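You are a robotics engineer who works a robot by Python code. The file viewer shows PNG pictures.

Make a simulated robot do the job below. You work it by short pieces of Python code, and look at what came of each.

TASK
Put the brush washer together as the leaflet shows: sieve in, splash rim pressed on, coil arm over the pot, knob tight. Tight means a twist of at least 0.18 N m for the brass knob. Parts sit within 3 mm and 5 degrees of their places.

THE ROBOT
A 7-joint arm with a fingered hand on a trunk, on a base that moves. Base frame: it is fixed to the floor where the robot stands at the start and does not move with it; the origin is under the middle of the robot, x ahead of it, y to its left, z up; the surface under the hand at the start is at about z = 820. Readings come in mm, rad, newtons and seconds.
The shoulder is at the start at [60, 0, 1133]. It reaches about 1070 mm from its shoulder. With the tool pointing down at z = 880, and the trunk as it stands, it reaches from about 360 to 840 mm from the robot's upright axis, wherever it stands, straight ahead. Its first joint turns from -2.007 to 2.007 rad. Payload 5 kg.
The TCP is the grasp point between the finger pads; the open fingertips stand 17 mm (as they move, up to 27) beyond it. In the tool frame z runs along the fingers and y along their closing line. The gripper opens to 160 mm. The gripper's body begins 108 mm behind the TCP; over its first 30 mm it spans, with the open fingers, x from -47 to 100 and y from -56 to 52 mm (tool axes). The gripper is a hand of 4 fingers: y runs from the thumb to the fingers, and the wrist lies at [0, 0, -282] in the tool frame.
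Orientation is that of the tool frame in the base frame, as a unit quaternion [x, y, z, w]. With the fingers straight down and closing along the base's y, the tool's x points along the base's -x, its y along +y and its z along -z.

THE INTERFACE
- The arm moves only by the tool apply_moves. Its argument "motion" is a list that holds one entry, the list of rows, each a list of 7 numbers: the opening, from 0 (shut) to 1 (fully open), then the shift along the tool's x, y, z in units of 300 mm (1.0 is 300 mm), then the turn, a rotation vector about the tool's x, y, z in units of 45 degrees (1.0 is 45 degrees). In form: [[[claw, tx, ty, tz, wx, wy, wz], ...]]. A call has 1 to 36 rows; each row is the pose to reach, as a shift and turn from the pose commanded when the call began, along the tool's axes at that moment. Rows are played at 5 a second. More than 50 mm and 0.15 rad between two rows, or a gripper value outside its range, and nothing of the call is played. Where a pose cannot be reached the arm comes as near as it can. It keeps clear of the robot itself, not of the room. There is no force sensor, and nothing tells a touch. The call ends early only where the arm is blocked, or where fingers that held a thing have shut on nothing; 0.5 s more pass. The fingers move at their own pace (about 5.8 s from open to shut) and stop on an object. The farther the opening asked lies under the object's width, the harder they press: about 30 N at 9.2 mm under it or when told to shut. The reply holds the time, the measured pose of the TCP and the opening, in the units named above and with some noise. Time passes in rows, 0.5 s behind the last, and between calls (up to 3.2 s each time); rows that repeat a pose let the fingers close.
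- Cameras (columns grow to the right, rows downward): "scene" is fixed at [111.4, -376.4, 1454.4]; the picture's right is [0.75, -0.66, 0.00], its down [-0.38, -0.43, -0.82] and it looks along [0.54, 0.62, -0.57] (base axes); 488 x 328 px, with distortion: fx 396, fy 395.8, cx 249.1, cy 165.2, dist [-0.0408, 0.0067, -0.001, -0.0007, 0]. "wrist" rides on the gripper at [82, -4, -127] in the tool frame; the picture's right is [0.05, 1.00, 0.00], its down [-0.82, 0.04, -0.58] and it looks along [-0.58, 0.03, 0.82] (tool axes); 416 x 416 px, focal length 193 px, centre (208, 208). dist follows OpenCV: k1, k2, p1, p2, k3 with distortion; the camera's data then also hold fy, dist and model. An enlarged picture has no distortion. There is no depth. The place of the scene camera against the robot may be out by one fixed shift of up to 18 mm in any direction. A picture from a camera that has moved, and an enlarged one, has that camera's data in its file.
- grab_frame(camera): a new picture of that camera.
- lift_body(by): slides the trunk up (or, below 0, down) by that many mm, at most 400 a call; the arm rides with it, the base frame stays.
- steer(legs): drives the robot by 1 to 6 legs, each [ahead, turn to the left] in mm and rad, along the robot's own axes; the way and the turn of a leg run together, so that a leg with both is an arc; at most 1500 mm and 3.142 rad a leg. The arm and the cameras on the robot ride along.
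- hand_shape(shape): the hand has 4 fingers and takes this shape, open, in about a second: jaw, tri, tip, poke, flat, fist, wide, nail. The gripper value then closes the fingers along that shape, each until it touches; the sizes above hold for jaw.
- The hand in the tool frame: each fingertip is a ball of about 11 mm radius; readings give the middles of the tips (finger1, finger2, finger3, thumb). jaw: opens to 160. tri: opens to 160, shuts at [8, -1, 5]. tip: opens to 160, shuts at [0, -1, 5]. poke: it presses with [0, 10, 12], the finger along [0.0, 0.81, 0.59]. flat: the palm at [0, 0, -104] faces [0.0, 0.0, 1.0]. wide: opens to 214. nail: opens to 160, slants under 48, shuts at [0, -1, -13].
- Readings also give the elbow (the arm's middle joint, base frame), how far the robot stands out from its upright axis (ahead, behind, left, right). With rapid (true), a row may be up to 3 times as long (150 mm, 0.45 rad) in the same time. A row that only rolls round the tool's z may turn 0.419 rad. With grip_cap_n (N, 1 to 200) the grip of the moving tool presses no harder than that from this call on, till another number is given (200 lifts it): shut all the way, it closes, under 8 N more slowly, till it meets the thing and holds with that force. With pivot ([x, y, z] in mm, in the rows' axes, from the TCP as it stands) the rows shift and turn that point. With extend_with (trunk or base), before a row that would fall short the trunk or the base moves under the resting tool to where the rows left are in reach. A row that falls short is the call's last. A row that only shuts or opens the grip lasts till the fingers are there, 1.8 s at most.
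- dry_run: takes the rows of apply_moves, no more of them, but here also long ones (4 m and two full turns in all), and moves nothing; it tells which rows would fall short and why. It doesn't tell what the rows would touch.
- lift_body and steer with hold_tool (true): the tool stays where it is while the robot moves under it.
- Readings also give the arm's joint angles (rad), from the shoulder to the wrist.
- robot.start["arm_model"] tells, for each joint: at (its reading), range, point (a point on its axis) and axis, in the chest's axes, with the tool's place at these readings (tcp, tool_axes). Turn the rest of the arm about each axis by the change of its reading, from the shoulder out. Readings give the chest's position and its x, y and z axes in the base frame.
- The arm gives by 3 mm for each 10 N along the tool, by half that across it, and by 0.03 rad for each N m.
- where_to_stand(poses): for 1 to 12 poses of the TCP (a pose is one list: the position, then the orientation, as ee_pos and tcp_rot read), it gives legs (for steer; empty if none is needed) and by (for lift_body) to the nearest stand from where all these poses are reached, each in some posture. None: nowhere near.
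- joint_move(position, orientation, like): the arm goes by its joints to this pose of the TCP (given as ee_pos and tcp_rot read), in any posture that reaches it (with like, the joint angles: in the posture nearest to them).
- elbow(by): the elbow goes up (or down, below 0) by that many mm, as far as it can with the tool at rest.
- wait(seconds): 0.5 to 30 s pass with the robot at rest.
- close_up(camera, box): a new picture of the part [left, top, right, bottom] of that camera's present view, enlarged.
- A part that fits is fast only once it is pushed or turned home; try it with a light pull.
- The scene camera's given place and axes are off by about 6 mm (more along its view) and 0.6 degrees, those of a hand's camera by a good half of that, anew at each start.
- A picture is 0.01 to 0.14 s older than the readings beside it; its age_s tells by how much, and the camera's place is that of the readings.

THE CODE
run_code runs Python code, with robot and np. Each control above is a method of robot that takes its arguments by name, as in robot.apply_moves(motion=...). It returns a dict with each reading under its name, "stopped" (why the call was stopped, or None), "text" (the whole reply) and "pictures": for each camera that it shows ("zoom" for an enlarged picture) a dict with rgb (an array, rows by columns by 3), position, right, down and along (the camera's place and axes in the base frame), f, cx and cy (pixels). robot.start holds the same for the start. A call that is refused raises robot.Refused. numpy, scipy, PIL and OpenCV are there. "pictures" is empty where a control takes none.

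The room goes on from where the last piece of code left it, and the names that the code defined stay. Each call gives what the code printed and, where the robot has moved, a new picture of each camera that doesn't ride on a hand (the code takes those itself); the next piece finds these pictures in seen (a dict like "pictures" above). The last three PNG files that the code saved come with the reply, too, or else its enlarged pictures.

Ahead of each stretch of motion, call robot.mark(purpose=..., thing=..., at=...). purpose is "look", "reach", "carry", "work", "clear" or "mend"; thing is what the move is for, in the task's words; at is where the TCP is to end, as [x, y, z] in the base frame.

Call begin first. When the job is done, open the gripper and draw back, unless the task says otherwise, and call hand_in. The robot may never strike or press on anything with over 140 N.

Request:
begin()

```text
The code runs in /workdir/runs/start0.
time: 0.0
ee_pos: [518.3, 169.8, 1151.3]
tcp_rot: [0.0, 1.0, 0.0, 0.0]
grip_width: 160.2
shape: jaw
fingertips: [[30.2, 90.2, 7.4], [-0.4, 89.7, 6.6], [-30.4, 89.9, 7.2], [0.0, -92.2, 4.2]]
joint angles: [-0.12, 0.164, 0.264, 1.702, -0.49, 1.525, -1.623]
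elbow: [160.5, 19.9, 1505.4]
trunk travel left (down, up): [-742.0, 248.0]
robot x, y, heading: [0.5, 3.5, 0.0]
stands out: [568.0, 302.0, 345.0, 345.0]
chest position: [0.1, 0.4, 1132.2]
chest axes: [[1.0, 0.0, 0.0], [0.0, 1.0, -0.0001], [0.0, 0.0001, 1.0]]
at 0 s; pictures: scene
```

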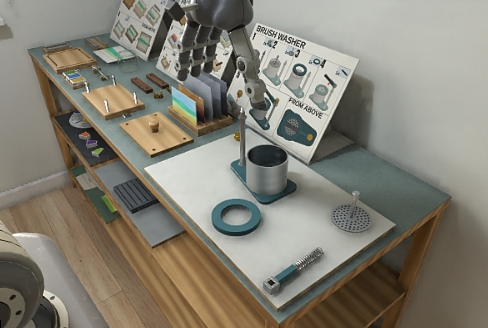

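```python
print({k:(v if k!='pictures' else list(v.keys())) for k,v in robot.start.items()})
from PIL import Image
def save(p,name,scale=1):
    im=Image.fromarray(np.asarray(p['rgb']).astype(np.uint8))
    if scale!=1: im=im.resize((int(im.width*scale),int(im.height*scale)),Image.LANCZOS)
    im.save(name)
r=robot.close_up(camera='scene',box=[230,15,370,165]); z1=r['pictures']['zoom']; print({k:v for k,v in z1.items() if k!='rgb'}, z1['rgb'].shape)
save(z1,'a.png')
r=robot.close_up(camera='scene',box=[190,95,390,305]); z2=r['pictures']['zoom'];save(z2,'b.png')
r=robot.grab_frame(camera='wrist'); w0=r['pictures']['wrist'];save(w0,'c.png',2); print({k:v for k,v in w0.items() if k!='rgb'})
```

```text
{'stopped': None, 'text': 'time: 0.0\nee_pos: [518.3, 169.8, 1151.3]\ntcp_rot: [0.0, 1.0, 0.0, 0.0]\ngrip_width: 160.2\nshape: jaw\nfingertips: [[30.2, 90.2, 7.4], [-0.4, 89.7, 6.6], [-30.4, 89.9, 7.2], [0.0, -92.2, 4.2]]\njoint angles: [-0.12, 0.164, 0.264, 1.702, -0.49, 1.525, -1.623]\nelbow: [160.5, 19.9, 1505.4]\ntrunk travel left (down, up): [-742.0, 248.0]\nrobot x, y, heading: [0.5, 3.5, 0.0]\nstands out: [568.0, 302.0, 345.0, 345.0]\nchest position: [0.1, 0.4, 1132.2]\nchest axes: [[1.0, 0.0, 0.0], [0.0, 1.0, -0.0001], [0.0, 0.0001, 1.0]]', 'time': 0.0, 'ee_pos': [518.3, 169.8, 1151.3], 'tcp_rot': [0.0, 1.0, 0.0, 0.0], 'grip_width': 160.2, 'shape': 'jaw', 'fingertips': [[30.2, 90.2, 7.4], [-0.4, 89.7, 6.6], [-30.4, 89.9, 7.2], [0.0, -92.2, 4.2]], 'joint angles': [-0.12, 0.164, 0.264, 1.702, -0.49, 1.525, -1.623], 'elbow': [160.5, 19.9, 1505.4], 'trunk travel left (down, up)': [-742.0, 248.0], 'robot x, y, heading': [0.5, 3.5, 0.0], 'stands out': [568.0, 302.0, 345.0, 345.0], 'chest position': [0.1, 0.4, 1132.2], 'chest axes': [[1.0, 0.0, 0.0], [0.0, 1.0, -0.0001], [0.0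, 0.0001, 1.0]], 'pictures': ['scene', 'wrist'], 'arm_model': {'at': [-0.12113, 0.16389, 0.26354, 1.70135, -0.48956, 1.52472, -1.62246], 'range': [[-1.95477, 1.95477], [-0.31416, 2.70526], [-2.56563, 2.56563], [0.03491, 2.56563], [-2.86234, 2.86234], [-2.86234, 2.86234], [-3.00197, 3.00197]], 'point': [[60.0, -0.1, -99.9], [60.0, -0.1, 0.1], [78.7, 2.1, 114.6], [158.7, 22.2, 375.6], [281.1, 71.2, 377.6], [517.8, 169.6, 301.6], [517.8, 169.6, 231.6]], 'axis': [[0.0, 0.0001, -1.0], [-0.1208, 0.9927, 0.0001], [0.1618, 0.0196, 0.9866], [-0.3718, 0.9273, 0.0426], [0.8852, 0.368, -0.2844], [0.0448, 0.865, -0.4998], [0.0001, 0.0005, -1.0]], 'slides': [False, False, False, False, False, False, False], 'tcp': [517.8, 169.7, 19.9], 'tool_axes': [[-1.0, 0.0001, -0.0001], [0.0001, 1.0, 0.0005], [0.0001, 0.0005, -1.0]]}}
{'position': array([ 111.4, -376.4, 1454.4]), 'right': array([ 0.7511, -0.6602,  0.    ]), 'down': array([-0.3779, -0.4299, -0.82  ]), 'along': array([ 0.5414,  0.6159, -0.5723]), 'f': 856.5, 'cx': 132.7, 'cy': 327.8, 'age_s': 0.037} (327, 488, 3)
{'position': array([ 436.2,  164.5, 1279.4]), 'right': array([-5.090e-02,  9.987e-01,  4.000e-04]), 'down': array([0.8163, 0.0413, 0.5762]), 'along': array([ 0.5755,  0.0297, -0.8173]), 'f': 192.6, 'cx': 208.0, 'cy': 208.0, 'age_s': 0.033}
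at 0 s; pictures: a.png, b.png, c.png
```

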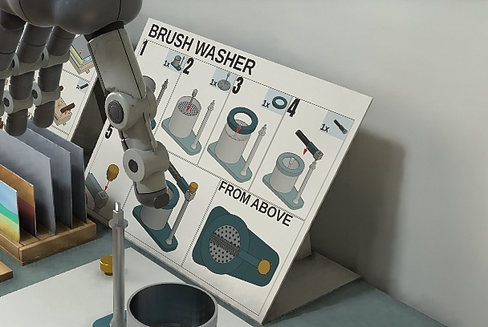

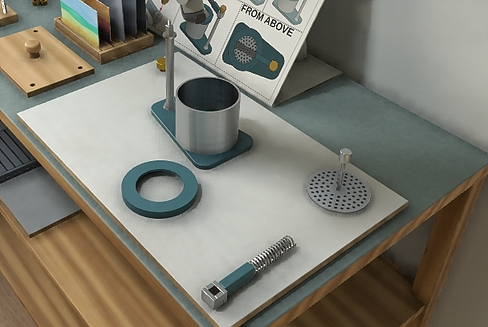

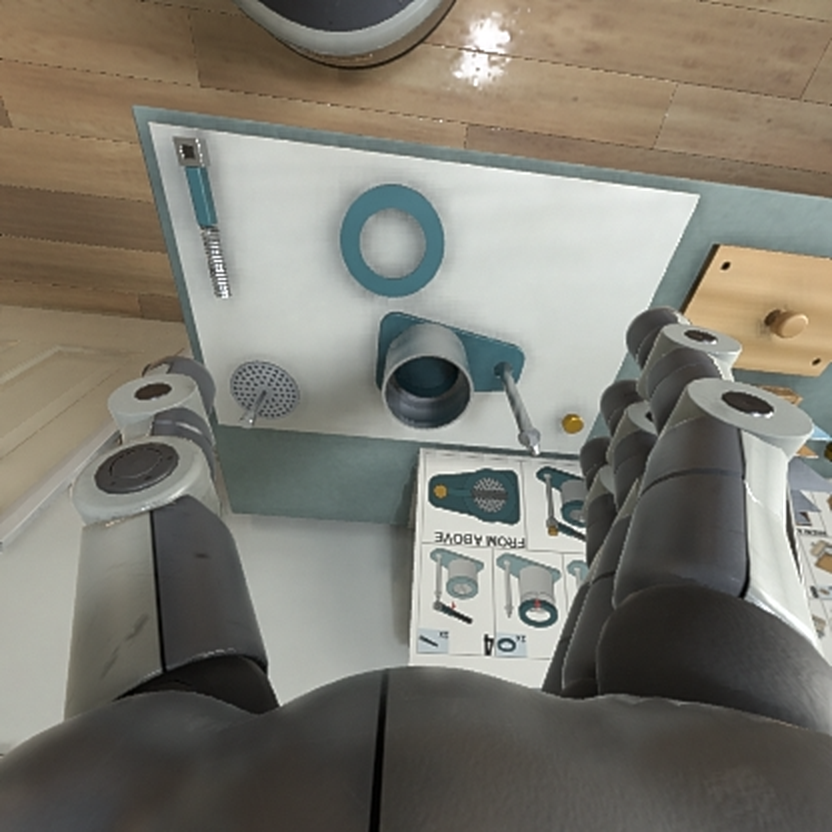

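```python
def zoom(cam,box,name=None,scale=2):
    r=robot.close_up(camera=cam,box=box); z=r['pictures']['zoom']
    if name: save(z,name,scale)
    return z
z=zoom('scene',[250,35,340,95],'a.png')
z=zoom('scene',[235,85,325,150],'b.png')
z=zoom('wrist',[195,220,310,335],None)
Image.fromarray(z['rgb'][::-1,::-1].copy()).resize((1000,1000),Image.LANCZOS).save('c.png')
```

```text
at 0 s; pictures: a.png, b.png, c.png
```

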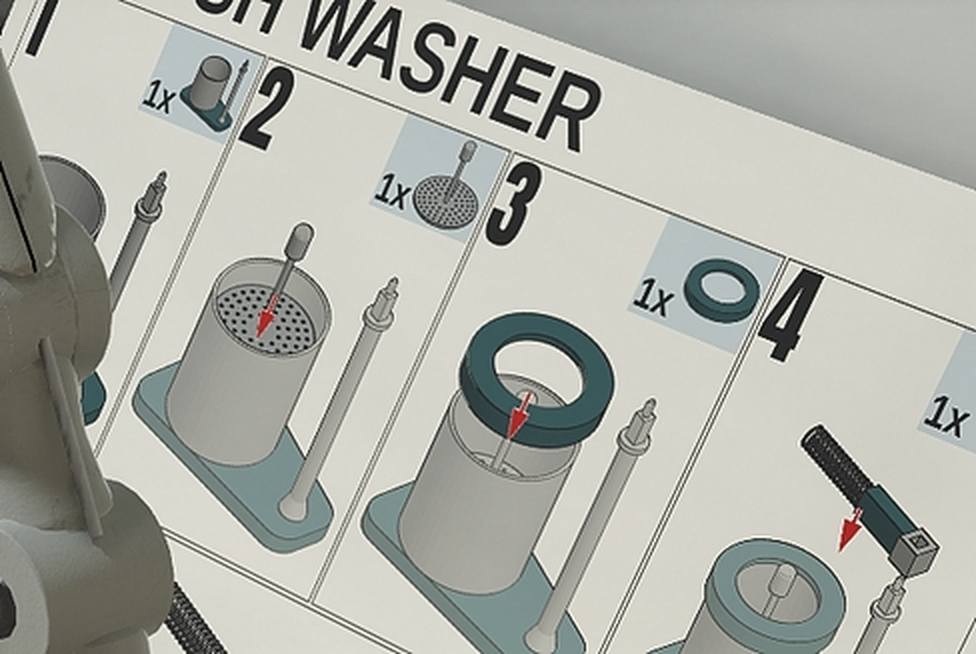

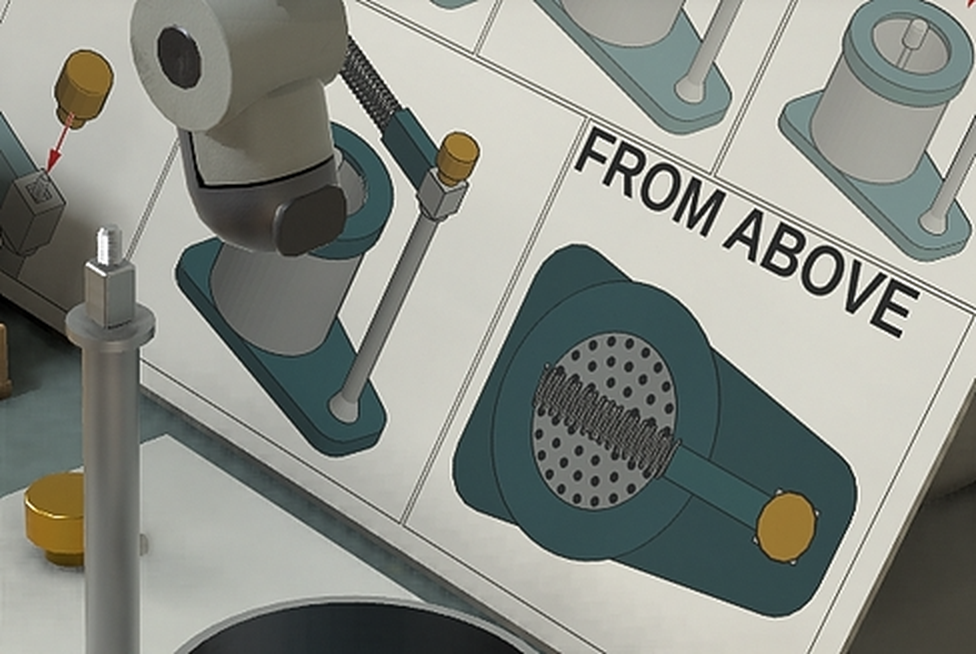

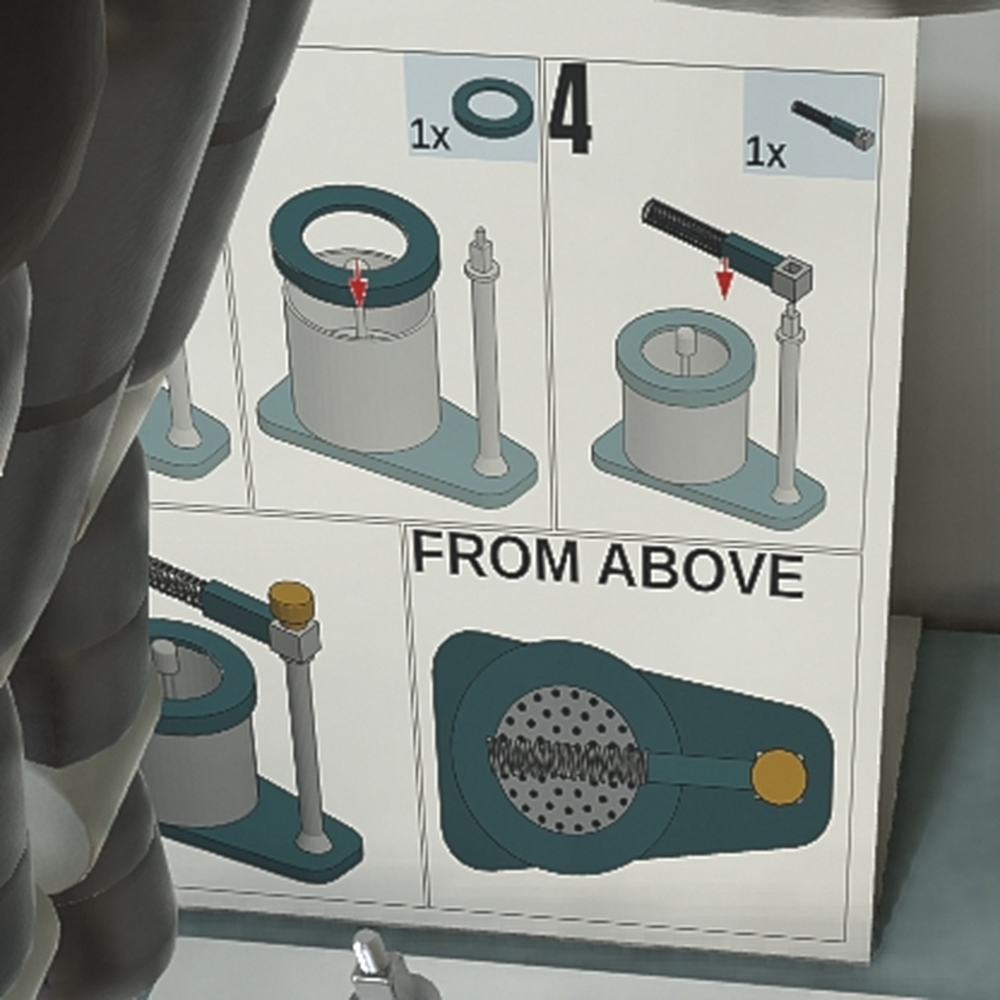

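```python
S={}
S['pot']=zoom('scene',[215,100,315,210],'a.png')
S['sieve']=zoom('scene',[315,180,396,240],'b.png')
S['arm']=zoom('scene',[250,240,335,300],'c.png')
for k,z in S.items(): print(k,{a:b for a,b in z.items() if a!='rgb'},z['rgb'].shape)
```

```text
pot {'position': array([ 111.4, -376.4, 1454.4]), 'right': array([ 0.7511, -0.6602,  0.    ]), 'down': array([-0.3779, -0.4299, -0.82  ]), 'along': array([ 0.5414,  0.6159, -0.5723]), 'f': 1176.2, 'cx': 196.5, 'cy': 194.0, 'age_s': 0.037} (327, 488, 3)
sieve {'position': array([ 111.4, -376.4, 1454.4]), 'right': array([ 0.7511, -0.6602,  0.    ]), 'down': array([-0.3779, -0.4299, -0.82  ]), 'along': array([ 0.5414,  0.6159, -0.5723]), 'f': 2135.3, 'cx': -333.4, 'cy': -80.0, 'age_s': 0.037} (327, 488, 3)
arm {'position': array([ 111.4, -376.4, 1454.4]), 'right': array([ 0.7511, -0.6602,  0.    ]), 'down': array([-0.3779, -0.4299, -0.82  ]), 'along': array([ 0.5414,  0.6159, -0.5723]), 'f': 2126.6, 'cx': 9.0, 'cy': -402.6, 'age_s': 0.037} (327, 488, 3)
at 0 s; pictures: a.png, b.png, c.png
```

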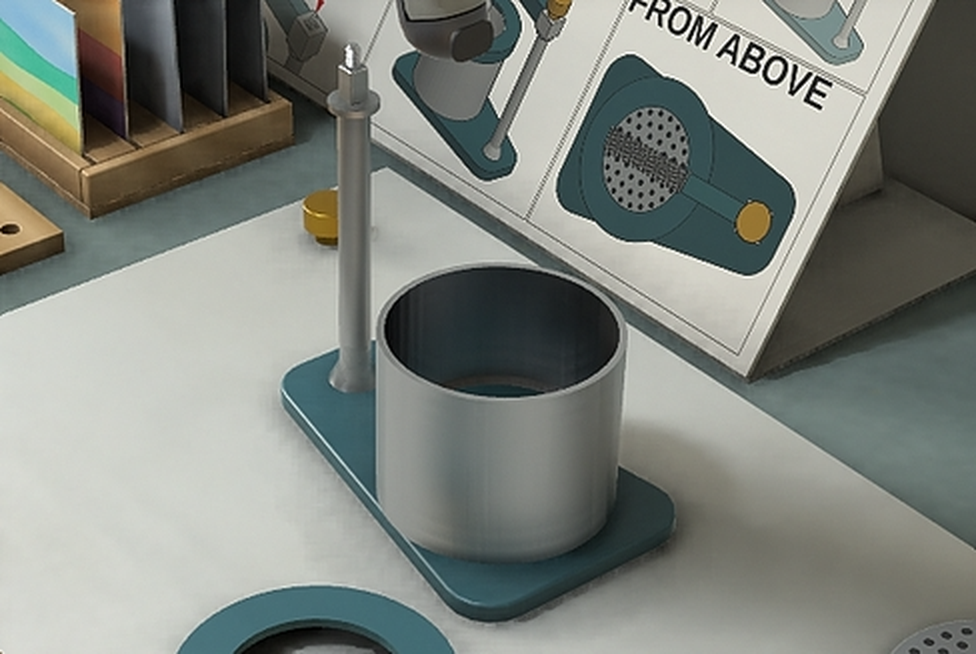

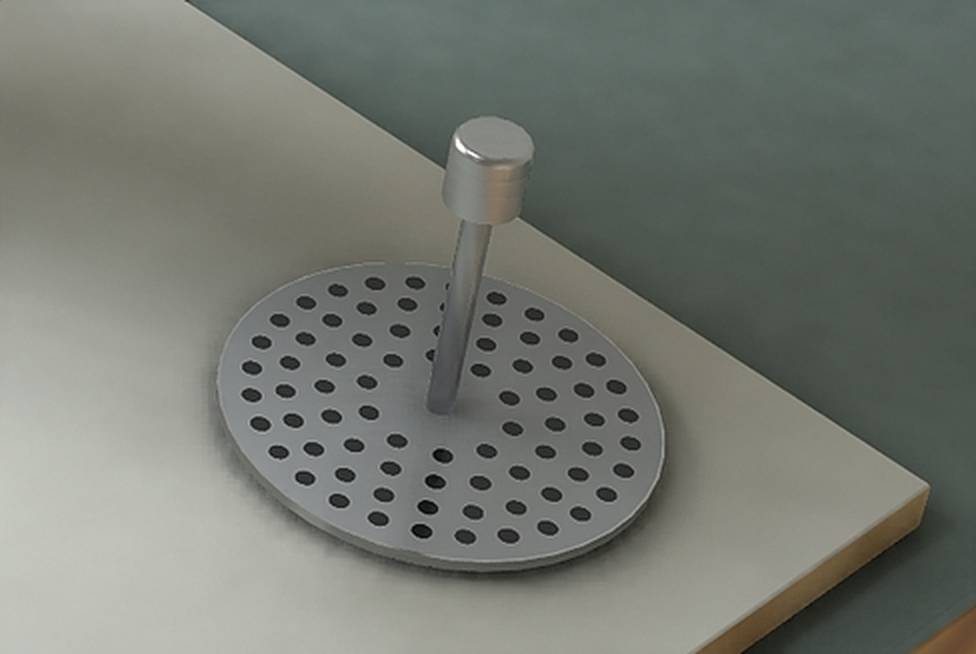

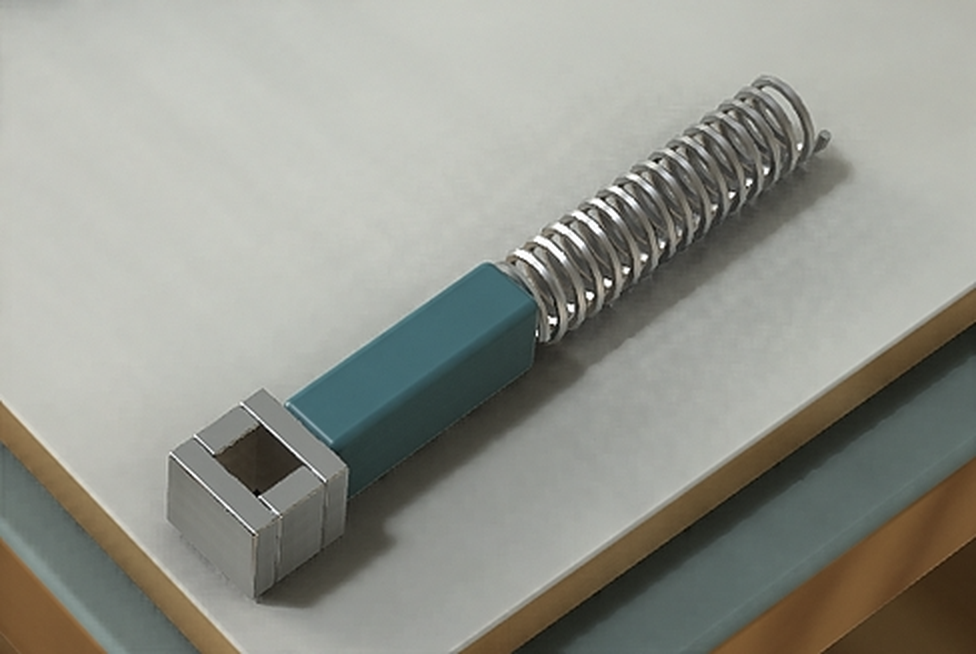

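```python
W={}
W['pot']=zoom('wrist',[180,145,300,240],'a.png')
W['sieve']=zoom('wrist',[100,160,170,230],'b.png')
W['arm']=zoom('wrist',[55,60,150,155],'c.png')
for k,z in W.items(): print(k,{a:b for a,b in z.items() if a!='rgb'},z['rgb'].shape)
```

```text
pot {'position': array([ 436.2,  164.5, 1279.4]), 'right': array([-5.090e-02,  9.987e-01,  4.000e-04]), 'down': array([0.8163, 0.0413, 0.5762]), 'along': array([ 0.5755,  0.0297, -0.8173]), 'f': 667.5, 'cx': 97.1, 'cy': 261.7, 'age_s': 0.033} (416, 416, 3)
sieve {'position': array([ 436.2,  164.5, 1279.4]), 'right': array([-5.090e-02,  9.987e-01,  4.000e-04]), 'down': array([0.8163, 0.0413, 0.5762]), 'along': array([ 0.5755,  0.0297, -0.8173]), 'f': 1144.3, 'cx': 641.8, 'cy': 285.3, 'age_s': 0.033} (416, 416, 3)
arm {'position': array([ 436.2,  164.5, 1279.4]), 'right': array([-5.090e-02,  9.987e-01,  4.000e-04]), 'down': array([0.8163, 0.0413, 0.5762]), 'along': array([ 0.5755,  0.0297, -0.8173]), 'f': 843.2, 'cx': 670.0, 'cy': 648.1, 'age_s': 0.033} (416, 416, 3)
at 0 s; pictures: a.png, b.png, c.png
```

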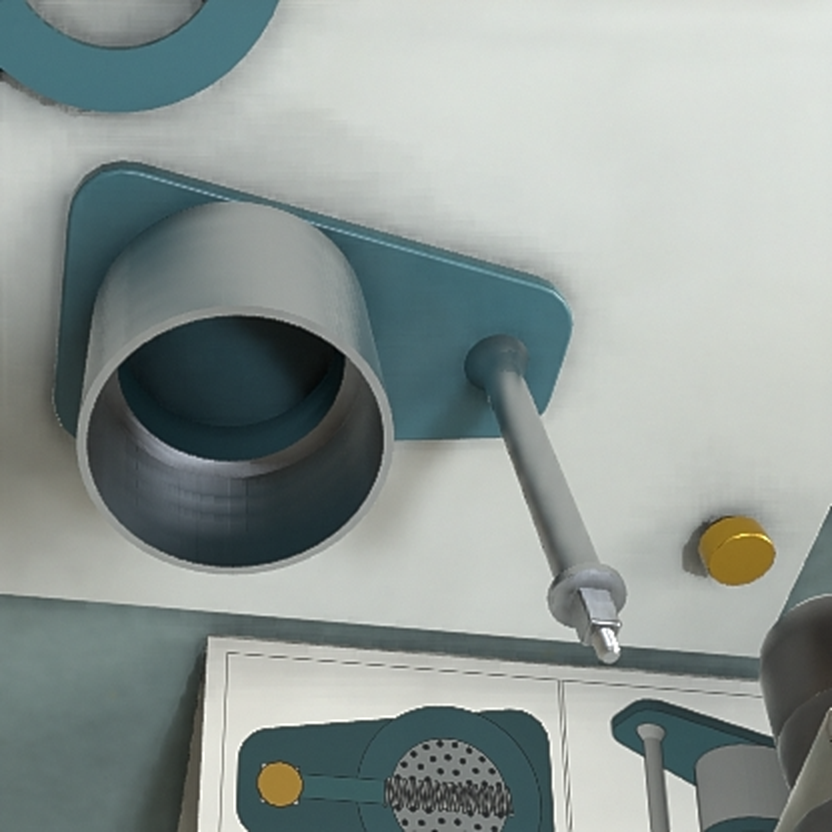

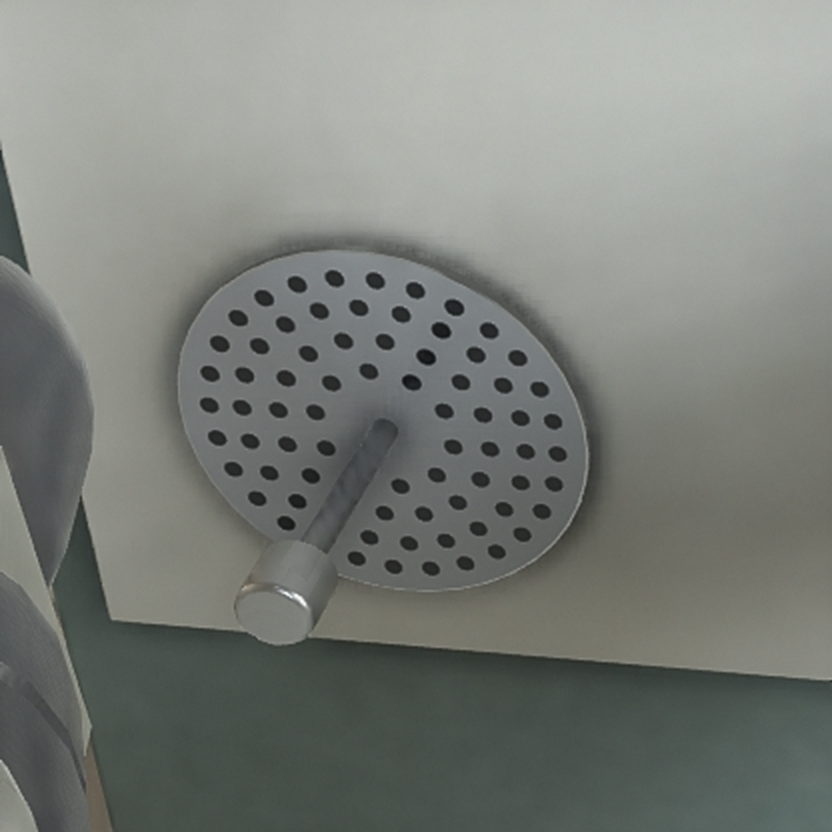

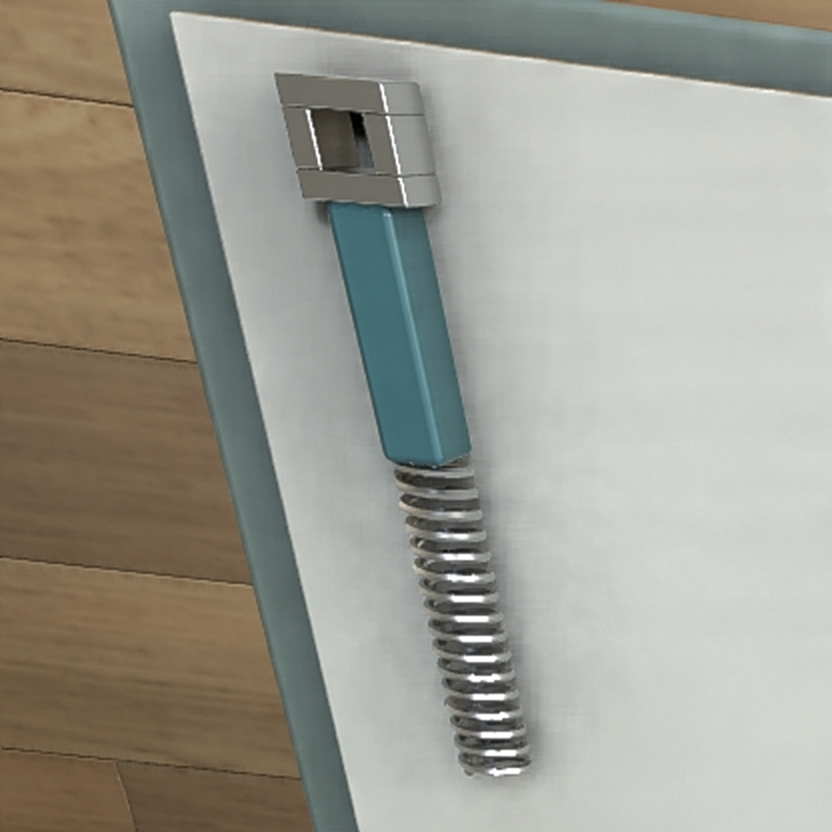

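```python
def ray(p,u,v,s=2):
    u=u/s; v=v/s
    d=np.array(p['along'])+np.array(p['right'])*(u-p['cx'])/p['f']+np.array(p['down'])*(v-p['cy'])/p['f']
    return np.array(p['position'],float), d/np.linalg.norm(d)
def proj(p,X,s=2):
    d=np.asarray(X,float)-np.array(p['position'])
    zz=d@np.array(p['along'])
    return np.stack([(p['cx']+p['f']*(d@np.array(p['right']))/zz)*s,(p['cy']+p['f']*(d@np.array(p['down']))/zz)*s],-1)
def tri(*rays):
    A=np.zeros((3,3));b=np.zeros(3)
    for o,d in rays:
        M=np.eye(3)-np.outer(d,d);A+=M;b+=M@o
    X=np.linalg.solve(A,b)
    return X,[float(np.linalg.norm(np.cross(X-o,d))) for o,d in rays]
def onz(p,u,v,z,s=2):
    o,d=ray(p,u,v,s); return o+d*(z-o[2])/d[2]
np.set_printoptions(precision=2,suppress=True)
for n,a,b in [('posttip',('pot',351,46),('pot',609,655)),('sievetop',('sieve',493,139),('sieve',273,617)),('sievebase',('sieve',441,408),('sieve',383,431)),
  ('boardcorner',('sieve',929,486),('sieve',111,619)),('hubcorner',('arm',256,531),('arm',275,72)),('hubc2',('arm',169,455),('arm',380,82)),('hubc3',('arm',263,388),('arm',408,206)),('hubc4',('arm',347,463),('arm',303,198)),('potc',('pot',503,331),('pot',235,440)),('postbase',('pot',355,380),('pot',496,362)),('knobtop',('pot',326,202),('pot',742,559))]:
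    print(n,tri(ray(S[a[0]],a[1],a[2]),ray(W[b[0]],b[1],b[2])))
S['ring']=zoom('scene',[195,188,280,246],'a.png')
W['ring']=zoom('wrist',[160,85,230,155],'b.png')
W['post']=zoom('wrist',[235,170,305,240],'c.png')
```

```text
posttip (array([ 660.41,  280.76, 1021.29]), [5.641986710306438, 5.641986710306528])
sievetop (array([724.09, -26.47, 910.67]), [5.4952233638729355, 5.495223363873137])
sievebase (array([723.63, -27.01, 839.41]), [5.1101981563727925, 5.1101981563729595])
boardcorner (array([ 785.73, -105.47,  833.29]), [5.497365898501759, 5.497365898501622])
hubcorner (array([444.18, -54.39, 854.32]), [3.2447239158893457, 3.244723915889259])
hubc2 (array([444.38, -33.16, 854.32]), [2.7757128328403375, 2.77571283284048])
hubc3 (array([466.15, -33.42, 854.27]), [3.2288285904545178, 3.2288285904547425])
hubc4 (array([465.67, -54.94, 854.72]), [3.0784115088801927, 3.0784115088802455])
potc (array([656.56, 185.78, 931.89]), [6.738816084099431, 6.738816084099462])
postbase (array([662.25, 282.17, 857.45]), [4.582735768371087, 4.582735768371162])
knobtop (array([731.84, 385.25, 875.98]), [5.071942407705718, 5.0719424077060875])
at 0 s; pictures: a.png, b.png, c.png
```

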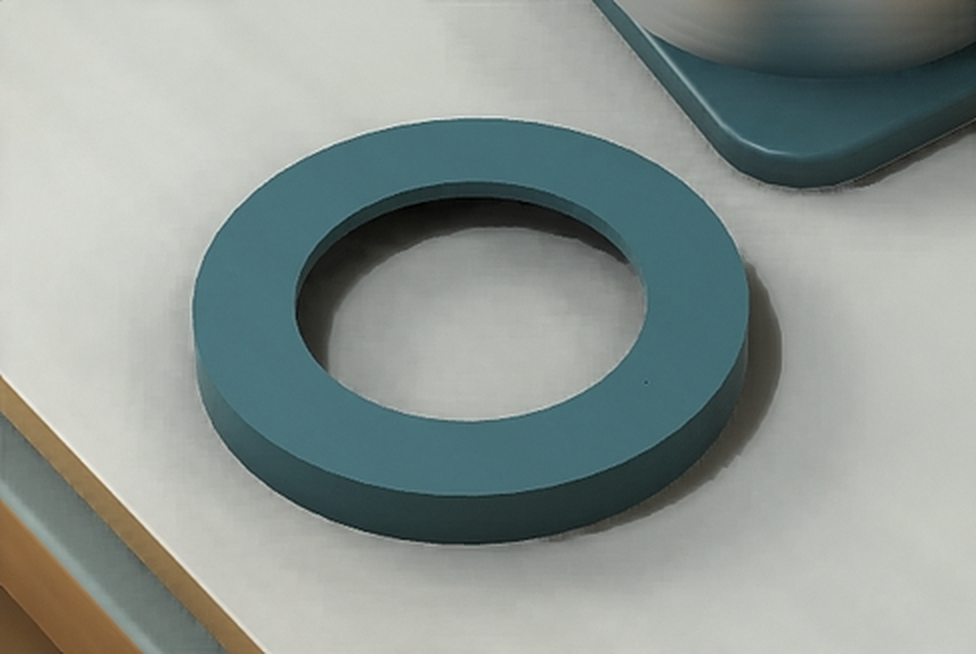

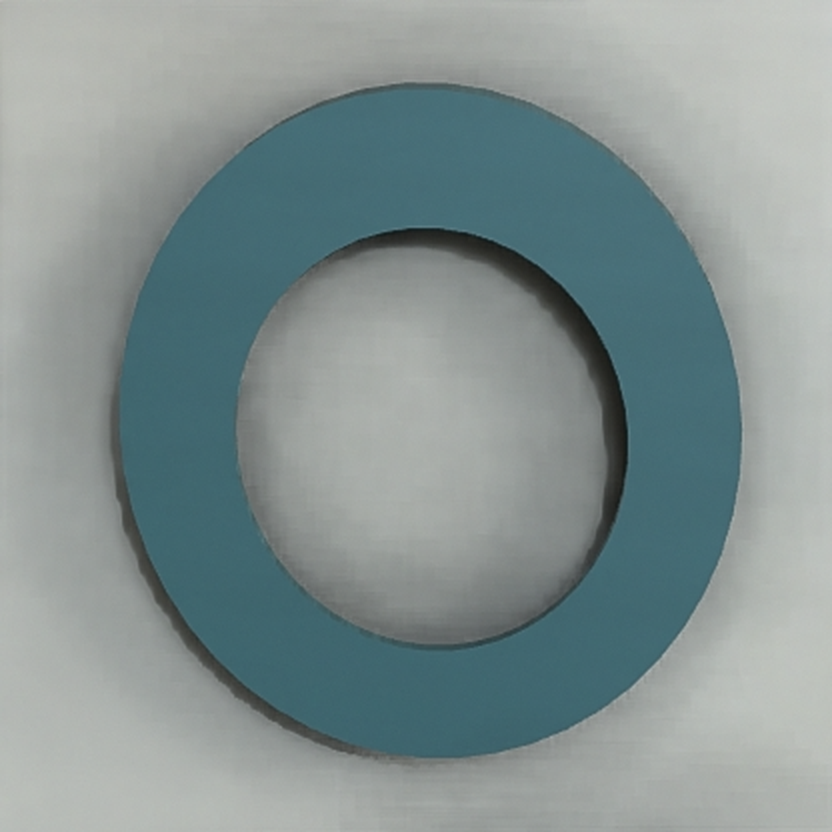

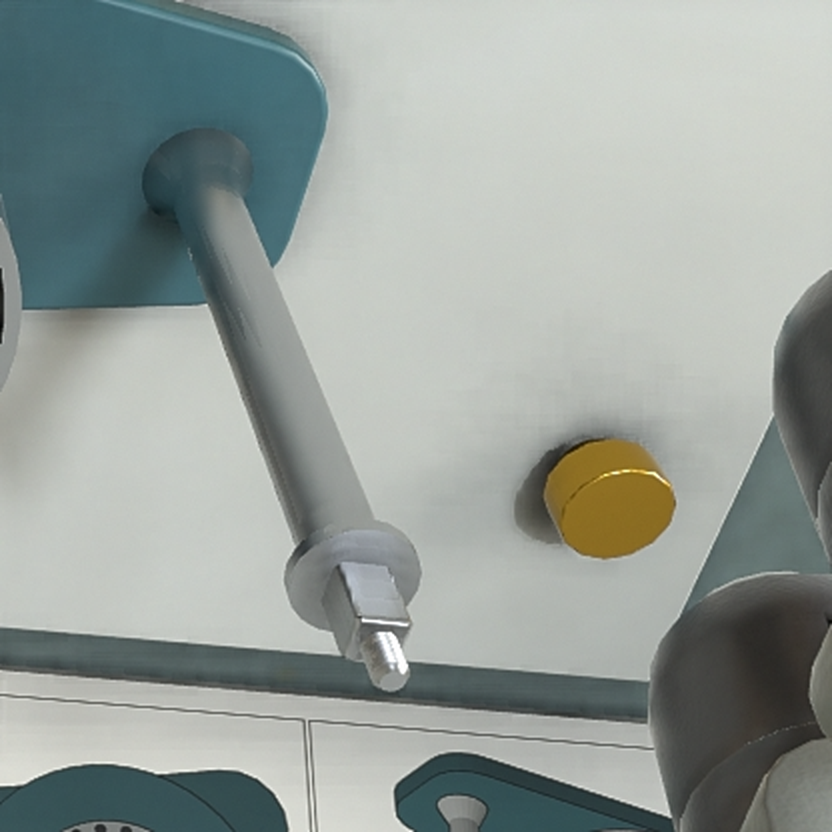

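```python
import cv2, time, pickle
from scipy.spatial.transform import Rotation as Rot
def mosaic(cam,box=None,k=4):
    # virtual pinhole picture, k times the native resolution; pixel coords continuous with origin at the corner
    if cam=='wrist':
        Wd,Ht=416,416
    else: Wd,Ht=488,328
    if box is None: box=[0,0,Wd,Ht]
    tw,th=Wd/k,Ht/k
    ov=1.0 if cam=='wrist' else 0.92
    nx=max(1,int(np.ceil((box[2]-box[0]-tw)/(tw*ov)-1e-6))+1); ny=max(1,int(np.ceil((box[3]-box[1]-th)/(th*ov)-1e-6))+1)
    tiles=[];reads=[]
    for y in np.linspace(box[1],max(box[1],box[3]-th),ny):
        for x in np.linspace(box[0],max(box[0],box[2]-tw),nx):
            r=robot.close_up(camera=cam,box=[int(round(x)),int(round(y)),int(round(x+tw)),int(round(y+th))])
            tiles.append(r['pictures']['zoom']); reads.append({a:b for a,b in r.items() if a not in('pictures','text')})
    f=float(np.mean([t['f'] for t in tiles]))
    x0=min(-t['cx']/t['f'] for t in tiles); x1=max((t['rgb'].shape[1]-t['cx'])/t['f'] for t in tiles)
    y0=min(-t['cy']/t['f'] for t in tiles); y1=max((t['rgb'].shape[0]-t['cy'])/t['f'] for t in tiles)
    cx,cy=-x0*f,-y0*f; w=int(round((x1-x0)*f)); h=int(round((y1-y0)*f))
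    out=np.zeros((h,w,3),np.uint8)
    for t in tiles:
        s=f/t['f']
        M=np.array([[s,0,cx-s*t['cx']+0.5*s-0.5],[0,s,cy-s*t['cy']+0.5*s-0.5]])
        im=cv2.warpAffine(np.asarray(t['rgb'],np.uint8),M,(w,h),flags=cv2.INTER_CUBIC,borderMode=cv2.BORDER_REPLICATE)
        m=cv2.warpAffine(np.ones(t['rgb'].shape[:2],np.uint8),M,(w,h),flags=cv2.INTER_NEAREST)
        out[m>0]=im[m>0]
    p={a:np.mean([t[a] for t in tiles],0) for a in('position','right','down','along')}
    p.update(rgb=out,f=f,cx=cx,cy=cy,cam=cam,reads=reads,spread=np.std([t['position'] for t in tiles],0))
    return p
t=time.time()
M={}
M['w0']=mosaic('wrist',[0,0,416,416],4)
M['s0']=mosaic('scene',[60,0,460,328],5)
print(time.time()-t, M['w0']['rgb'].shape,M['s0']['rgb'].shape,M['w0']['spread'],M['w0']['reads'][0],M['w0']['reads'][1])
save(M['w0'],'a.png');save(M['s0'],'b.png')
```

```text
29.548969268798828 (1664, 1664, 3) (1631, 1992, 3) [0. 0. 0.] {'stopped': None, '4.00 times; it has an f, cx and cy of its own': ''} {'stopped': None, '4.00 times; it has an f, cx and cy of its own': ''}
at 0 s; pictures: a.png, b.png
```

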